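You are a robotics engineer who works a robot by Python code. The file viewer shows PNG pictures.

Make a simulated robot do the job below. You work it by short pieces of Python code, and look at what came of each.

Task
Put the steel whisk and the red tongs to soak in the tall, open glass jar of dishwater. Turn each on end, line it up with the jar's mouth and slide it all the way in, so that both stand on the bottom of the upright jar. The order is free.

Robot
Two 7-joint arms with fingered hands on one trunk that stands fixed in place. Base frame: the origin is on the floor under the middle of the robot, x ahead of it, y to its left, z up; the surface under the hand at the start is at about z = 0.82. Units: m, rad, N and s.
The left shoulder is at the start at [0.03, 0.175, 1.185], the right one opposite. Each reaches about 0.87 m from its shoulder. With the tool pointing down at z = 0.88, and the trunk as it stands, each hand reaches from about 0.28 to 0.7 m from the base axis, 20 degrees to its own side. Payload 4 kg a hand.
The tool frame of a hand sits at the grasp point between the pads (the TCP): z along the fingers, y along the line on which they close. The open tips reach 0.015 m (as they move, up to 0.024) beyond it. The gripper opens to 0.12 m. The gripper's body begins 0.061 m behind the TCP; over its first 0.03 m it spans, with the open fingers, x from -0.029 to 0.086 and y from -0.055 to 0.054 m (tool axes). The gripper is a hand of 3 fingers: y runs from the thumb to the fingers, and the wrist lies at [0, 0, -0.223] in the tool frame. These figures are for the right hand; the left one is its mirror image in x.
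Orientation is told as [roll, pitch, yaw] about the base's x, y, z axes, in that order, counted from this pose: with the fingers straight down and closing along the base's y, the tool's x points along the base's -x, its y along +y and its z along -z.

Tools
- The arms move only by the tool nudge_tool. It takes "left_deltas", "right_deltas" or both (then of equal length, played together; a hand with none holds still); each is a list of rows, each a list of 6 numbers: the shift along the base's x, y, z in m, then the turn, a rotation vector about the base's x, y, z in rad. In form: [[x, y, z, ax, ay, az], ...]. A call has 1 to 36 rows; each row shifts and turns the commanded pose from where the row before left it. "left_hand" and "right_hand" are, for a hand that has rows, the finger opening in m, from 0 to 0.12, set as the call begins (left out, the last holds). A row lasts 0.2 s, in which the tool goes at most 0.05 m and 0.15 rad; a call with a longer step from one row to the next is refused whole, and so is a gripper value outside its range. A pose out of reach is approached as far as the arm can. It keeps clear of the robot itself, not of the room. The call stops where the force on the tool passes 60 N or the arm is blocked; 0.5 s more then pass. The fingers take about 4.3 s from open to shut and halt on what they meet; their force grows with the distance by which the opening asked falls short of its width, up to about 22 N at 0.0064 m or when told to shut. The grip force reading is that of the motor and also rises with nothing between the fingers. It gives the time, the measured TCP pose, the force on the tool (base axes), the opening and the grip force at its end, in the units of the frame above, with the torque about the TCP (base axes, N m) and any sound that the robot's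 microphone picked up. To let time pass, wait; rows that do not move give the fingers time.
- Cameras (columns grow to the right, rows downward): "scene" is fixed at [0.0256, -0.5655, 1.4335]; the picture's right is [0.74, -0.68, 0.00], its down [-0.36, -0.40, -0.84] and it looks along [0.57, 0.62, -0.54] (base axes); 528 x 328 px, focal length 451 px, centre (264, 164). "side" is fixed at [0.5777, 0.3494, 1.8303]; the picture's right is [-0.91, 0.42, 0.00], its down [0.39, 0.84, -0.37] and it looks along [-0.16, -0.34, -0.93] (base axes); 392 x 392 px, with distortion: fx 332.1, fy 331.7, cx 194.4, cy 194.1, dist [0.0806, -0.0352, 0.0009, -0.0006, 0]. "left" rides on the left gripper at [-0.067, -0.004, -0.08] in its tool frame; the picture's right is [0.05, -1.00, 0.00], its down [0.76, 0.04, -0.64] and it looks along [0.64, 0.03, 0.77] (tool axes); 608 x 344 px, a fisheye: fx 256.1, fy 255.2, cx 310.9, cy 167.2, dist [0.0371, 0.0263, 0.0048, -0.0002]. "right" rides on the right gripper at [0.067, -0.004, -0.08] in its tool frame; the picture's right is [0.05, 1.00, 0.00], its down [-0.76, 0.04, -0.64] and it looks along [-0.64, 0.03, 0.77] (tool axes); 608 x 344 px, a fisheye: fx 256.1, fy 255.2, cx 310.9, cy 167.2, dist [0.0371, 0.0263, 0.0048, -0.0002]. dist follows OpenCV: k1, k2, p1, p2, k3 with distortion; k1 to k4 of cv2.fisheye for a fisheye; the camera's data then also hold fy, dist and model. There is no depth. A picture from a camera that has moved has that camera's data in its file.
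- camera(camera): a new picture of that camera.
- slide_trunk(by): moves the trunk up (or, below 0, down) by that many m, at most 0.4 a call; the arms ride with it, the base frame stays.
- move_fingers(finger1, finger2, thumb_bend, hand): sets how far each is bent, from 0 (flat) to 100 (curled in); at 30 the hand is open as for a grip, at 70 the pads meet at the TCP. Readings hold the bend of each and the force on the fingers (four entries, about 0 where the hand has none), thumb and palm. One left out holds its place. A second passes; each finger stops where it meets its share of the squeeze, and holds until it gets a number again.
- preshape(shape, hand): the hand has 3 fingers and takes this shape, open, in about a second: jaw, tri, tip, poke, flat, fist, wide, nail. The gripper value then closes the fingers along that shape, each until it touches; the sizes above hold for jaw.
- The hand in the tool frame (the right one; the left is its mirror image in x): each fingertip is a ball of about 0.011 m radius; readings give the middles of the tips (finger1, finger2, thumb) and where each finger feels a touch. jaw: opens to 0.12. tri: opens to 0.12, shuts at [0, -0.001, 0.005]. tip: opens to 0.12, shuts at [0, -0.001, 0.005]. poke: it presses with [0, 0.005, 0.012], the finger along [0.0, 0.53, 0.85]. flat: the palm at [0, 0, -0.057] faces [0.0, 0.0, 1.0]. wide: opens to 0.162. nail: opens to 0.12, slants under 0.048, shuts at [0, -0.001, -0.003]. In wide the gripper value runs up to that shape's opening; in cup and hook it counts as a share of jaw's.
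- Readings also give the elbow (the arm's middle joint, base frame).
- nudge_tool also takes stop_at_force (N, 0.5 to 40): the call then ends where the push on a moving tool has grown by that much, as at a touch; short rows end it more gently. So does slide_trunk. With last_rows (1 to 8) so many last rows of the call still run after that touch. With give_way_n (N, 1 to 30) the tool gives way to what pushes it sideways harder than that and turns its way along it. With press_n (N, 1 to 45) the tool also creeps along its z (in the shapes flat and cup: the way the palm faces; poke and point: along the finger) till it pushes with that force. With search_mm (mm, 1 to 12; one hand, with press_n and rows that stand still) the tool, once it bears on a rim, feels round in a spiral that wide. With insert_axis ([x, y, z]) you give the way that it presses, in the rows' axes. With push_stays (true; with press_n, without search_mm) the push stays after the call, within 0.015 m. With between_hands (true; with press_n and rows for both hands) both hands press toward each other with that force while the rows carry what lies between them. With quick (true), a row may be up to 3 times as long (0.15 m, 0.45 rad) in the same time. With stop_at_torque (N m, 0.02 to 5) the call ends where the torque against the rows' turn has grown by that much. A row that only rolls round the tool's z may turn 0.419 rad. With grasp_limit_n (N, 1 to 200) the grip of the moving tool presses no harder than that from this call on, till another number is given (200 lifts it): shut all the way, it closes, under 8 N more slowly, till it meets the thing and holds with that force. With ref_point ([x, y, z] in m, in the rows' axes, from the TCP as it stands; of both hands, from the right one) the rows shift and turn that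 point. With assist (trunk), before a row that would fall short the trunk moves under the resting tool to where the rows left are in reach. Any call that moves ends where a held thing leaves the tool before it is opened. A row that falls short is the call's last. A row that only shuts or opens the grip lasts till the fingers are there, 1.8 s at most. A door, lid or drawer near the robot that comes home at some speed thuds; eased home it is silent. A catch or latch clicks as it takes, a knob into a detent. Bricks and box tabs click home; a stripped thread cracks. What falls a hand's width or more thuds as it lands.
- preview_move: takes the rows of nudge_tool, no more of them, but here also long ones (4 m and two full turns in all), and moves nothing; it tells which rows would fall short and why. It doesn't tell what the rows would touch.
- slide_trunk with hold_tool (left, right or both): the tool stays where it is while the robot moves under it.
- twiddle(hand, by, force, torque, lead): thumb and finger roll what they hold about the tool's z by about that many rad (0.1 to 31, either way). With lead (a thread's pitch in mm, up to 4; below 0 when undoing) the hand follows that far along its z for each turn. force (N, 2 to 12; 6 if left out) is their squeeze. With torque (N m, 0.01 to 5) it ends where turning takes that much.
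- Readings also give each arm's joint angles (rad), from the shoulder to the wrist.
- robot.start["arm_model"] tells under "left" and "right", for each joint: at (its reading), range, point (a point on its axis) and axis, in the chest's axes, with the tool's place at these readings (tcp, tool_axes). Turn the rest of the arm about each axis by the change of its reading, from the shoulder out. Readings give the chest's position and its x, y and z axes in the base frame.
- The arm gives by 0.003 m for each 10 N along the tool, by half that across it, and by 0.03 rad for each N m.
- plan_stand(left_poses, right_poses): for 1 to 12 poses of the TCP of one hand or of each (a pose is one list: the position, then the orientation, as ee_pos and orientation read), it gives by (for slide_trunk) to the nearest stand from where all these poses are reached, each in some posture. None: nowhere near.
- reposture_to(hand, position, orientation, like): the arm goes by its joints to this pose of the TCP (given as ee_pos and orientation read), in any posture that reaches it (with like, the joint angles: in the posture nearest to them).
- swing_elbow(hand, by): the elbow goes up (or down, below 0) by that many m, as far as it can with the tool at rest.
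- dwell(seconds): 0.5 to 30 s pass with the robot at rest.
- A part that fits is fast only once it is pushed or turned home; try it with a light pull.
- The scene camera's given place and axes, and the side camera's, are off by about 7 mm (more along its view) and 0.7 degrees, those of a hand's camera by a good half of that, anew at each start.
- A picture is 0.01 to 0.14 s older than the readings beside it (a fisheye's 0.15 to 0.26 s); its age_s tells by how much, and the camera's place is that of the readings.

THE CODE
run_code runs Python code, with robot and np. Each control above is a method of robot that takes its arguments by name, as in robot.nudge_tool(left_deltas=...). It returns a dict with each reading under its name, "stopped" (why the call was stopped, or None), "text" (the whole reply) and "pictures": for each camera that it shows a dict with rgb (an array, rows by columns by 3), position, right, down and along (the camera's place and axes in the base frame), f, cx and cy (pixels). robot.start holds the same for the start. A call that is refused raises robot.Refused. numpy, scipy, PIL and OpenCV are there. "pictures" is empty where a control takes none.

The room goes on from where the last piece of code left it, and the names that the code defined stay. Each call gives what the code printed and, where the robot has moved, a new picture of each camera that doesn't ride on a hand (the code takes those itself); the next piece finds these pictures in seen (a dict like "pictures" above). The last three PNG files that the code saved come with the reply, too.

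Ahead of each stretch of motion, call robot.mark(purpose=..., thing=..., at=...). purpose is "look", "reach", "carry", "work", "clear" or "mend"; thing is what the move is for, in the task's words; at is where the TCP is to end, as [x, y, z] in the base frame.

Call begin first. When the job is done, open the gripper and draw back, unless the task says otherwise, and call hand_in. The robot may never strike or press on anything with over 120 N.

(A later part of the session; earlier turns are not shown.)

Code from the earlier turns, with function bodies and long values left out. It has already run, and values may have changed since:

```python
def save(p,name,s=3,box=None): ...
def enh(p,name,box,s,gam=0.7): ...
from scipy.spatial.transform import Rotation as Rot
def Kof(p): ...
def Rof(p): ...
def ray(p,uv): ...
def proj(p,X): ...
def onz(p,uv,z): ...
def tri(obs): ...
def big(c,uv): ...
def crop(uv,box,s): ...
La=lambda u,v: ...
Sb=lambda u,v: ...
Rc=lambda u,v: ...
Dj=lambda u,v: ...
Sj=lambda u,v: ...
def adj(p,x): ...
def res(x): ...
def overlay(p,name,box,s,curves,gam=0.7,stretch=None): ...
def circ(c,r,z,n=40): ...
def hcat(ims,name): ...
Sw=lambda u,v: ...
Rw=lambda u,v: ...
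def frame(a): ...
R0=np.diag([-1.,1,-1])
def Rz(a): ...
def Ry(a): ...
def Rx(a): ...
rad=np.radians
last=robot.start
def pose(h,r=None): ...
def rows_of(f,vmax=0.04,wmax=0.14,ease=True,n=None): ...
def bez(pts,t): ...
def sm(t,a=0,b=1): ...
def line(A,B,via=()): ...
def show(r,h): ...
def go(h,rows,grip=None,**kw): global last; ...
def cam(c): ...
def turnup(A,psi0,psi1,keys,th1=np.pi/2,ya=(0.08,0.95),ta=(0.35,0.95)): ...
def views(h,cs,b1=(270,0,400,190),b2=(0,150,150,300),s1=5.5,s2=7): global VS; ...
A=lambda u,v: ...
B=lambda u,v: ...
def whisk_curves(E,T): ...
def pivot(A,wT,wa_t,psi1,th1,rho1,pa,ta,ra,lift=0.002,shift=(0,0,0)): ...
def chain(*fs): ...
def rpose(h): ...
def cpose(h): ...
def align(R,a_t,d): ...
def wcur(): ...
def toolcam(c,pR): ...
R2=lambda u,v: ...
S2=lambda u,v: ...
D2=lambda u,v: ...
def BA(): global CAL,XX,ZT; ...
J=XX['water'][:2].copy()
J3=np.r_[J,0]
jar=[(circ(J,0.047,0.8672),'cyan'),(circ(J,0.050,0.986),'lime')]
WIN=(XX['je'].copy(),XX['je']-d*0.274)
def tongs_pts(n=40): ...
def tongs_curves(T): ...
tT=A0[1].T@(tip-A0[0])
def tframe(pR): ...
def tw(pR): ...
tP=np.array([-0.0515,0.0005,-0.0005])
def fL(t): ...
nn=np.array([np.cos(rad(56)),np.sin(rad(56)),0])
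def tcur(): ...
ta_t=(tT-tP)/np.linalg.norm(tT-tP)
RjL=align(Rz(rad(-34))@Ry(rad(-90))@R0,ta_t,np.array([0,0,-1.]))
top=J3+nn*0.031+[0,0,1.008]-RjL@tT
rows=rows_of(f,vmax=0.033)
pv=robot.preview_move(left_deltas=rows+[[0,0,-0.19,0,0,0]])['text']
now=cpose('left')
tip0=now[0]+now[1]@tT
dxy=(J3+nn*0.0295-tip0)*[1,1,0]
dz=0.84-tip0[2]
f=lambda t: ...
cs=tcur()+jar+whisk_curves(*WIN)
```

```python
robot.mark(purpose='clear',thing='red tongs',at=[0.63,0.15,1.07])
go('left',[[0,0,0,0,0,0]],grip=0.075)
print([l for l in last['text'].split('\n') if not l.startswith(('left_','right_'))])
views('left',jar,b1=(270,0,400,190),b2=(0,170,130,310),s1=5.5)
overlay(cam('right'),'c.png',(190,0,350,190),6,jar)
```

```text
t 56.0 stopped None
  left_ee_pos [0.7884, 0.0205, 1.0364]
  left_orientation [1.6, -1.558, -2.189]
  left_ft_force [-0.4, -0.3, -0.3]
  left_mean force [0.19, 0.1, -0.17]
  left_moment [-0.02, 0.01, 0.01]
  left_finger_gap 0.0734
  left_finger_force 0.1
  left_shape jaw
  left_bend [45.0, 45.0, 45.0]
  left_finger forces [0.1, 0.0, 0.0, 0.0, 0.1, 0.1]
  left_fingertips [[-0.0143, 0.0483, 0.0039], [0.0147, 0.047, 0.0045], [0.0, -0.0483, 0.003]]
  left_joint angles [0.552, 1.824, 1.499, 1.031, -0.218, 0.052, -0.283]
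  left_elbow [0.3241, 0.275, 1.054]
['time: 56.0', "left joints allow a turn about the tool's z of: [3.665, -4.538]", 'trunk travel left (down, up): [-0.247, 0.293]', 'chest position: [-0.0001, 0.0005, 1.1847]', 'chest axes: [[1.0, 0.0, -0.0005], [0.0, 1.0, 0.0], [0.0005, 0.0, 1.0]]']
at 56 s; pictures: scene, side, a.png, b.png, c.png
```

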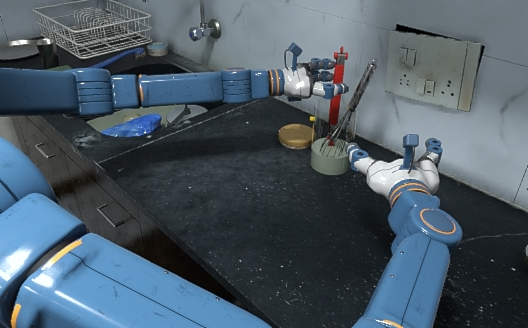

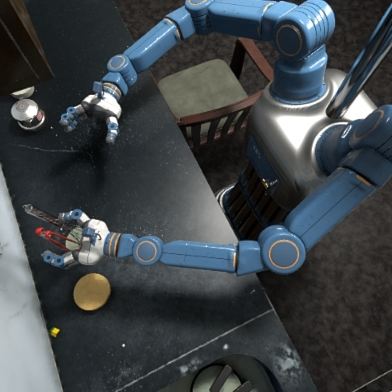

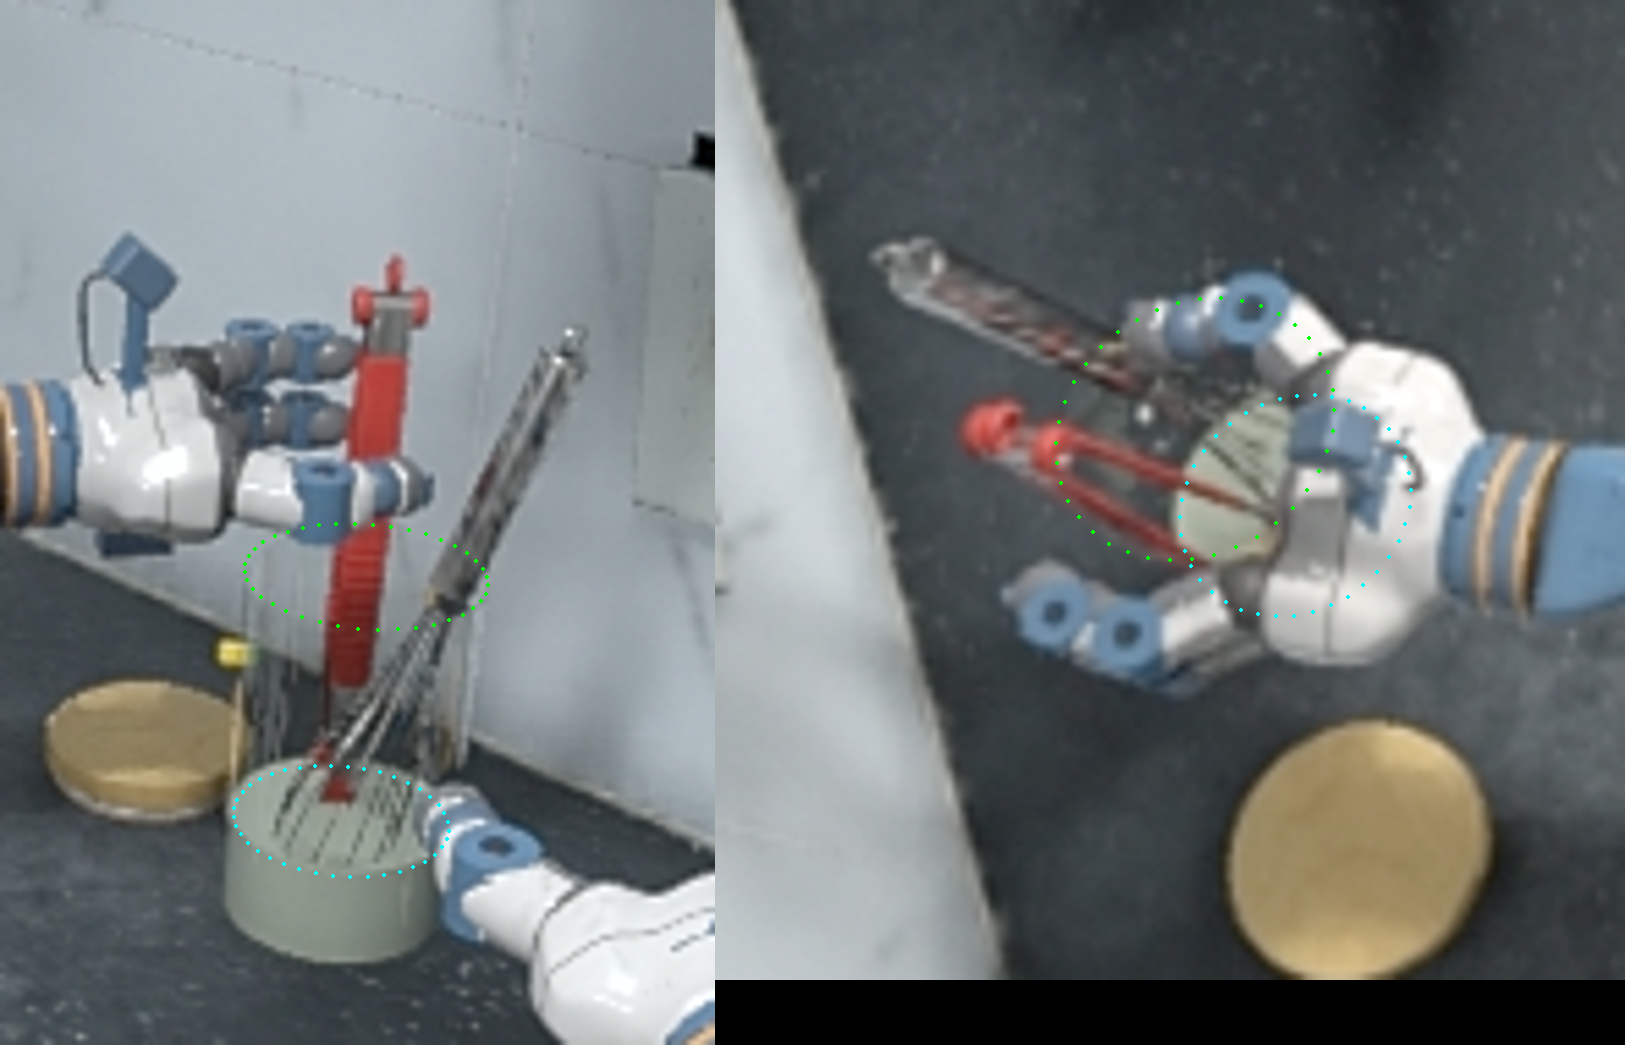

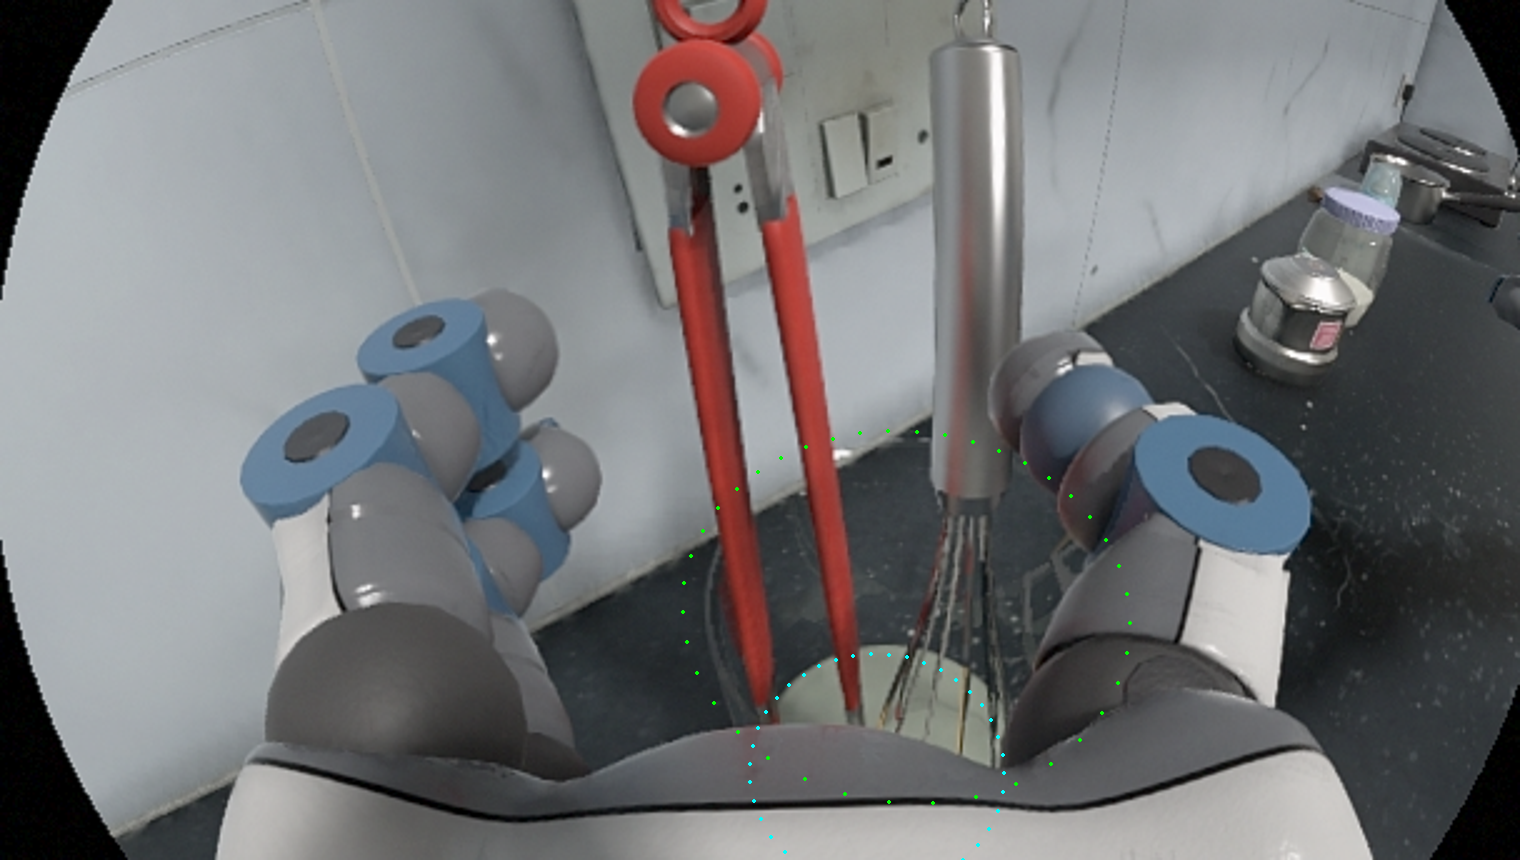

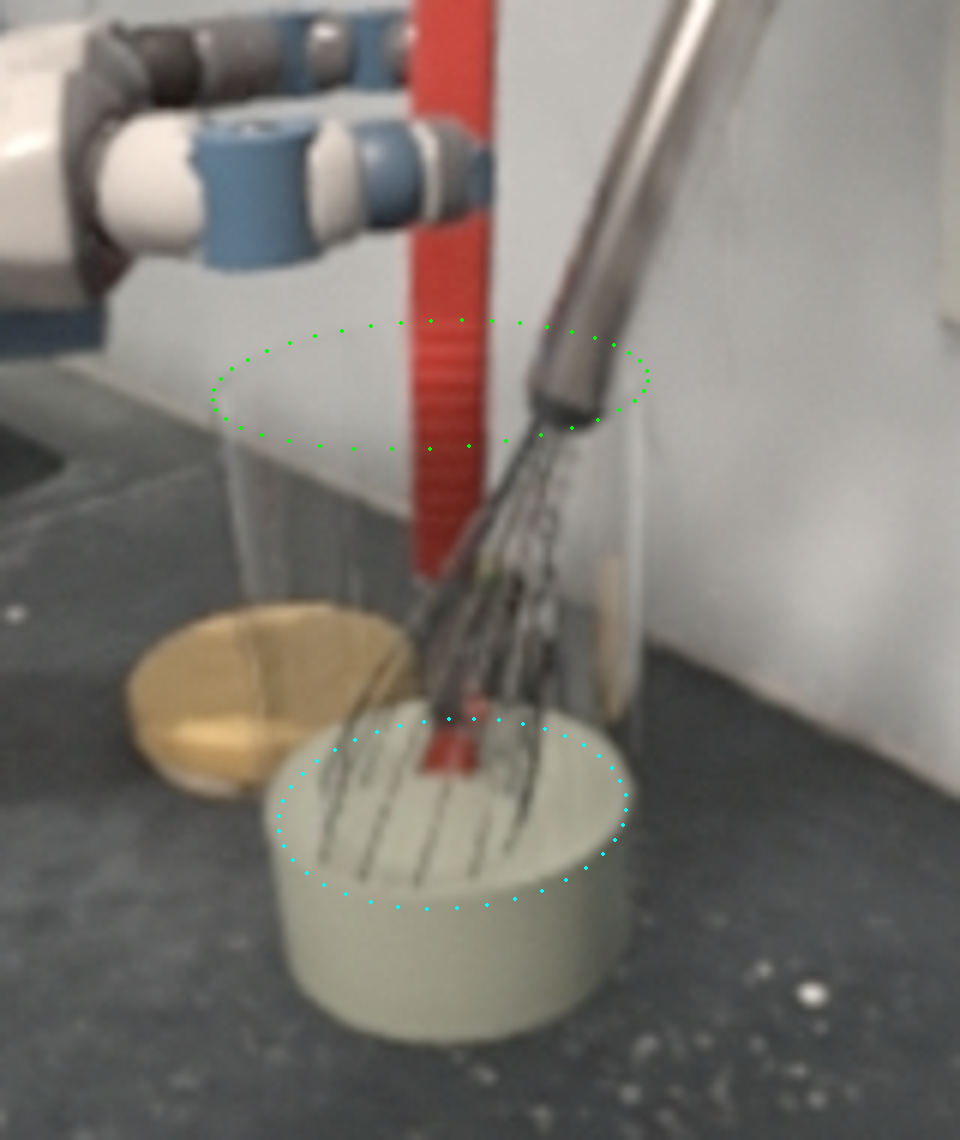

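```python
VR=cam('right'); V1=dict(VS)
S3=lambda u,v:crop((u,v),(270,0),5.5); D3=lambda u,v:crop((u-715,v),(0,170),7)
we,e1=tri([(V1['scene'],S3(564,360)),(V1['side'],D3(913,268))]); wn,e2=tri([(V1['scene'],S3(447,600)),(VR,R2(567,408)),(V1['left'],big('left',(968,478)))])
d=(wn-we)/np.linalg.norm(wn-we); print('whisk end',we,e1,'neck',wn,e2,'tip',we+d*0.274)
tp,e3=tri([(V1['scene'],S3(391,305)),(V1['side'],D3(1020,438))]); print('tongs pivot',tp,e3,'tip z',tp[2]-0.259)
now=cpose('left')
goal=now[0]-now[1][:,2]*0.19+[0,0.02,0.035]
f=line(now,(goal,now[1]),via=[now[0]-now[1][:,2]*0.1+[0,0,0.015]])
rows=rows_of(f,vmax=0.033); pv=robot.preview_move(left_deltas=rows)['text']; print(pv)
if 'every row' in pv:
    go('left',rows,grip=0.11)
    views('left',jar,b1=(270,0,400,190),b2=(0,170,130,310),s1=5.5)
    overlay(cam('right'),'c.png',(190,0,350,190),6,[])
```

```text
whisk end [ 0.8187 -0.0558  1.0823] [0.0007 0.0007] neck [ 0.7866 -0.0379  0.9836] [0.0016 0.0004 0.002 ] tip [ 0.7351 -0.0092  0.8256]
tongs pivot [0.8015 0.0184 1.0883] [0.0003 0.0003] tip z 0.8292992449258486
every row is in reach
left fingertips at the last pose, as now bent (base frame): [[0.66, 0.185, 1.087], [0.66, 0.184, 1.057], [0.605, 0.106, 1.07]]
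t 58.1 stopped None
  left_ee_pos [0.6297, 0.148, 1.0711]
  left_orientation [1.55, -1.559, -2.136]
  left_ft_force [0.0, -0.4, 0.1]
  left_moment [0.0, 0.04, 0.02]
  left_finger_gap 0.1091
  left_finger_force 0.1
  left_shape jaw
  left_bend [34.0, 34.0, 34.0]
  left_finger forces [0.0, 0.0, 0.1, 0.0, 0.0, 0.0]
  left_fingertips [[-0.0157, 0.0649, 0.0054], [0.0157, 0.0656, 0.0049], [-0.0005, -0.067, 0.0032]]
  left_joint angles [1.178, 1.578, 1.358, 1.864, -0.14, -0.131, -0.211]
  left_elbow [0.1927, 0.4482, 1.0778]
at 58 s; pictures: scene, side, a.png, b.png, c.png
```

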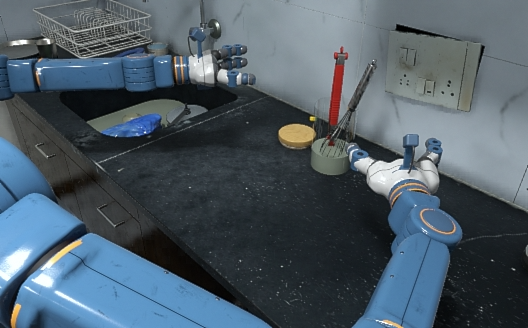

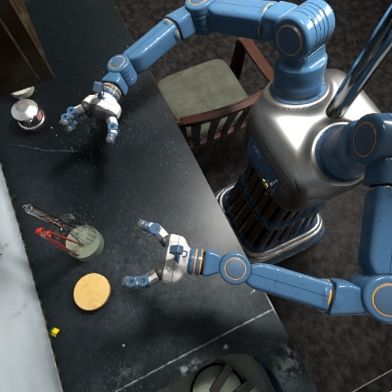

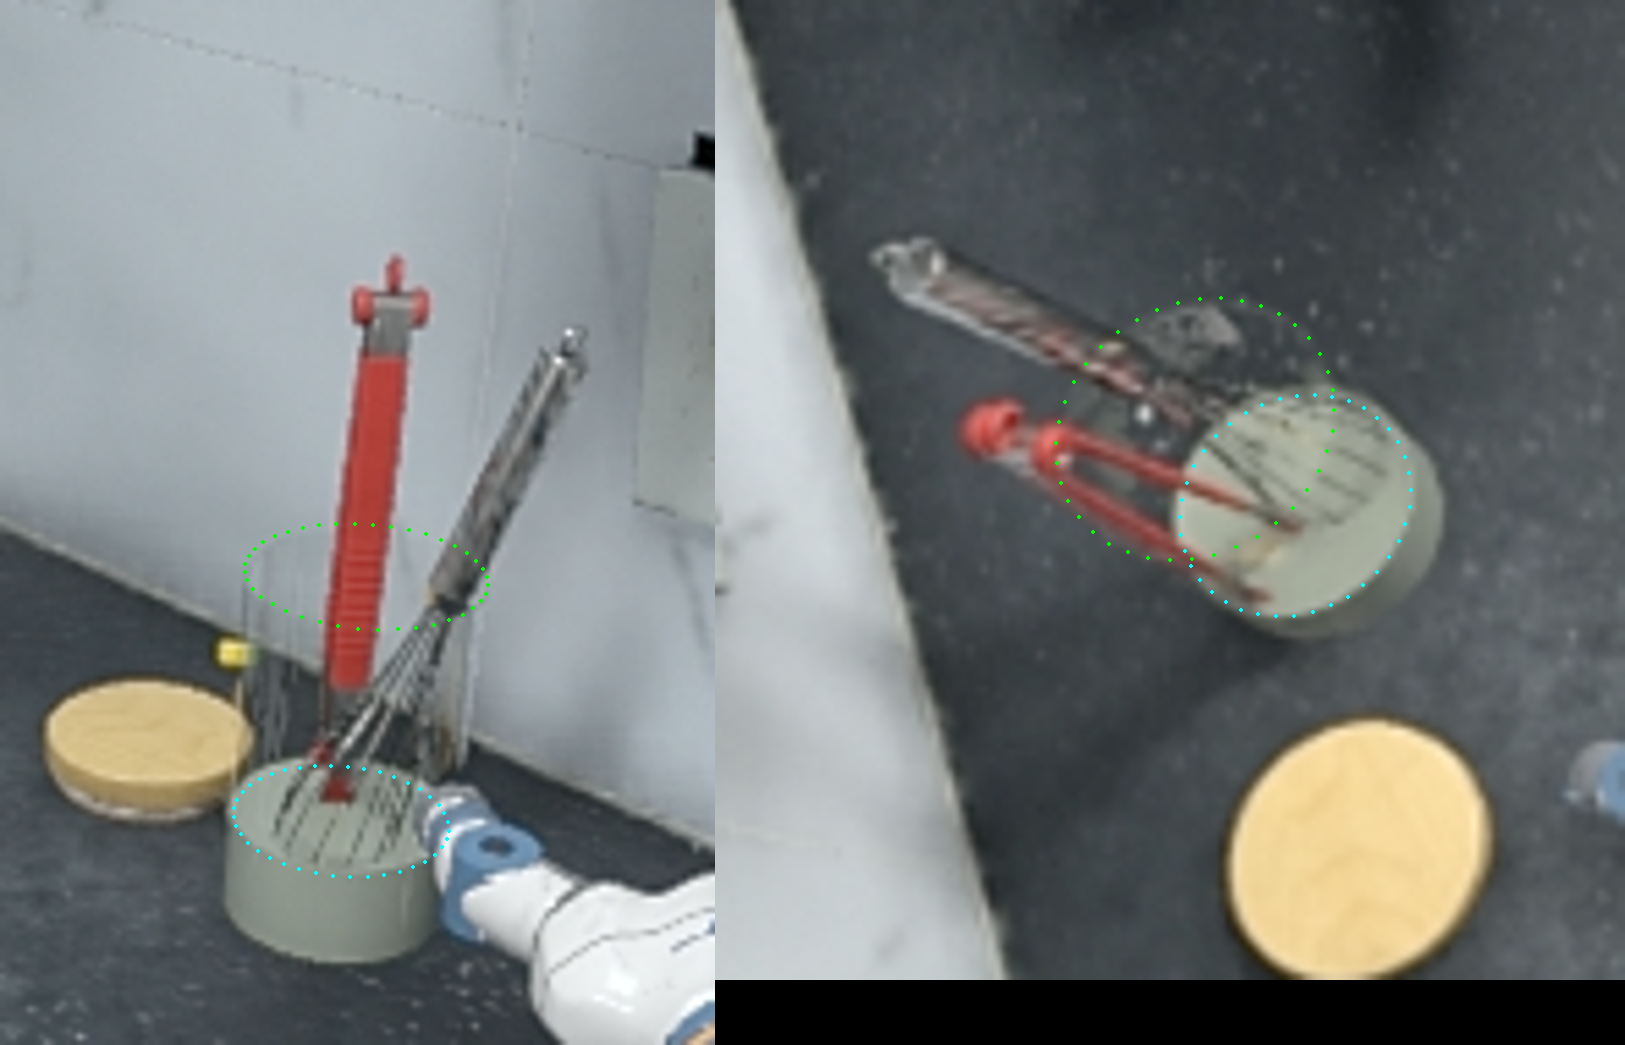

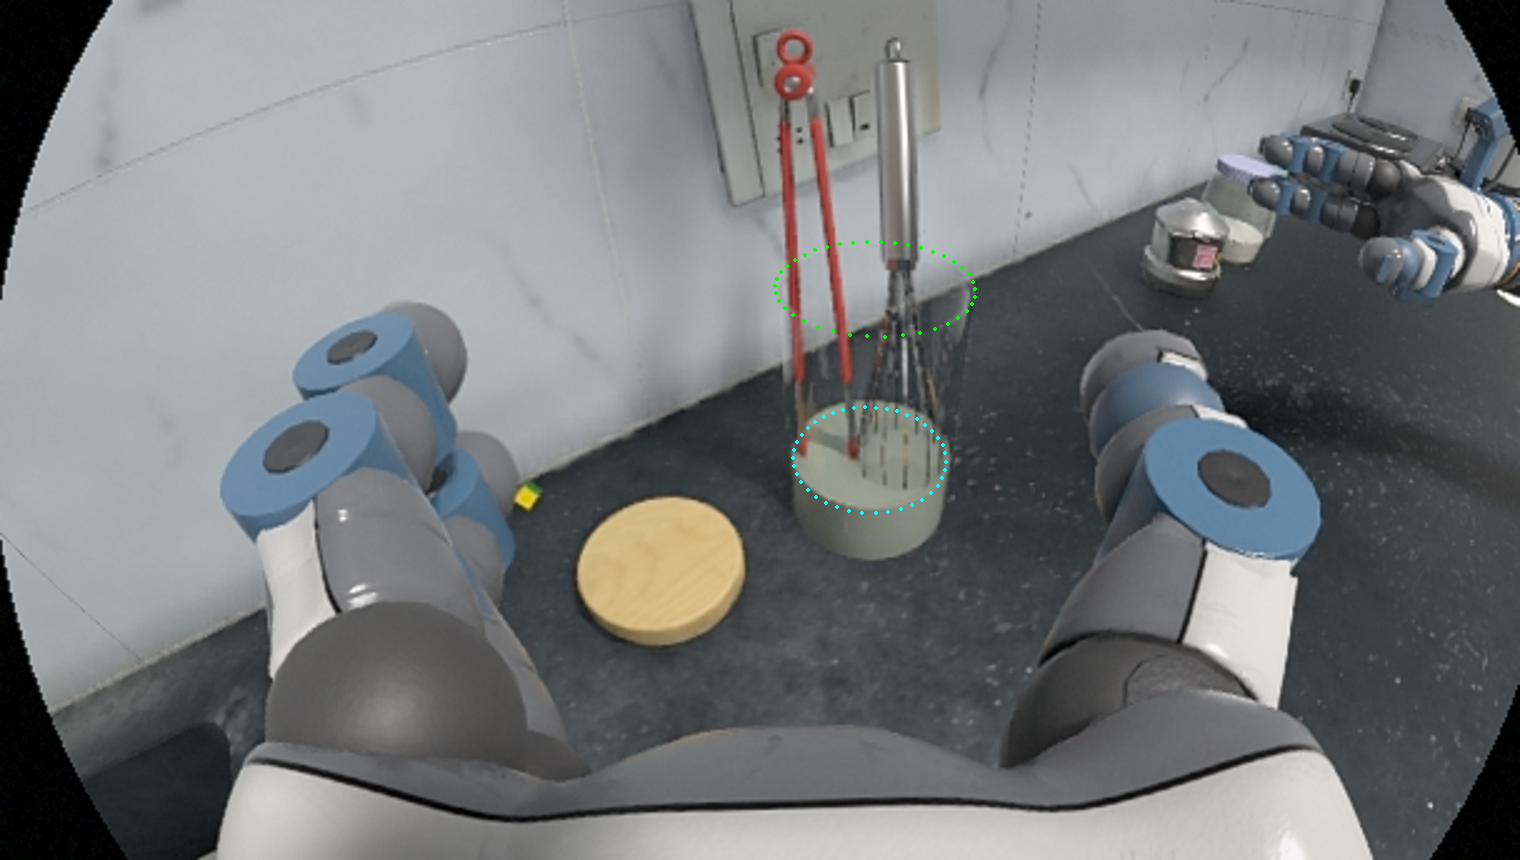

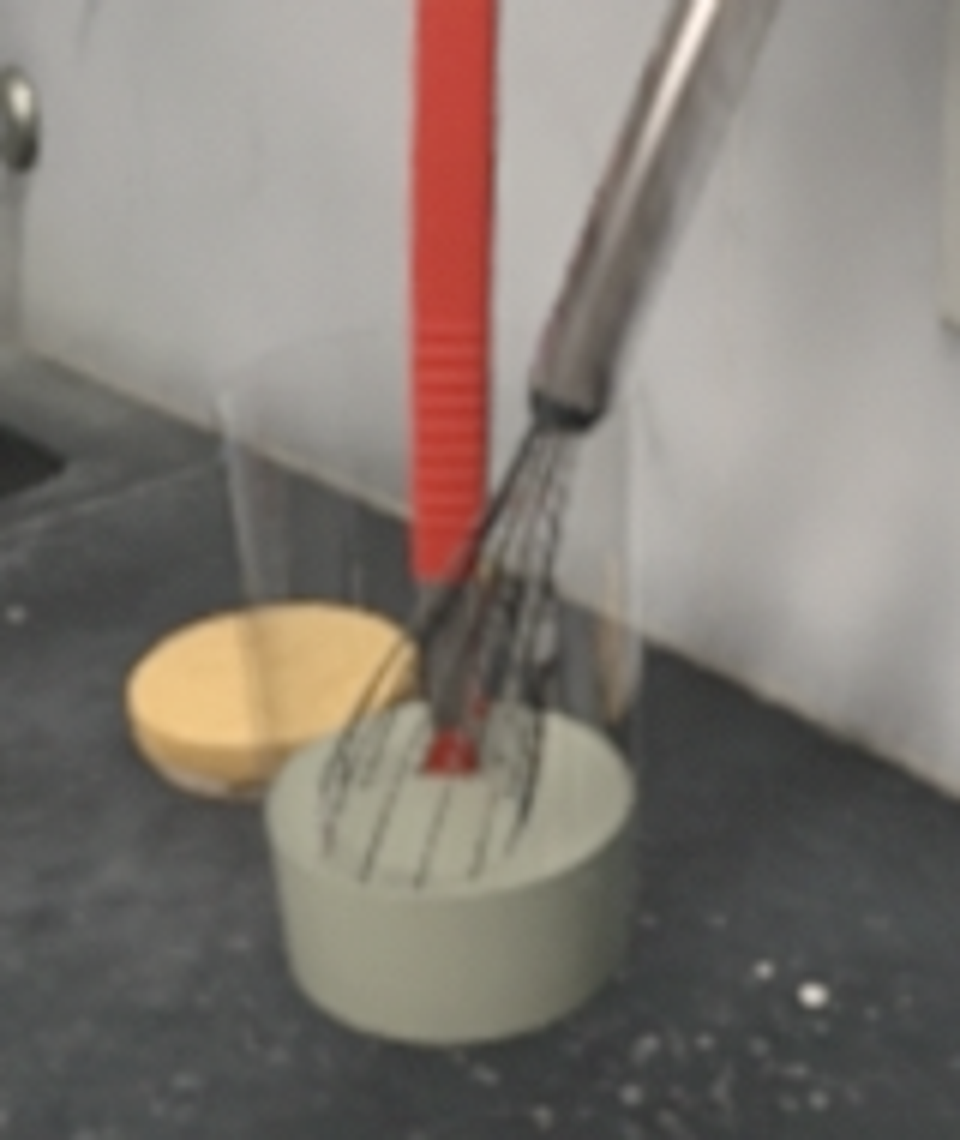

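Request:
hand_in()

```text
Handed in.
```

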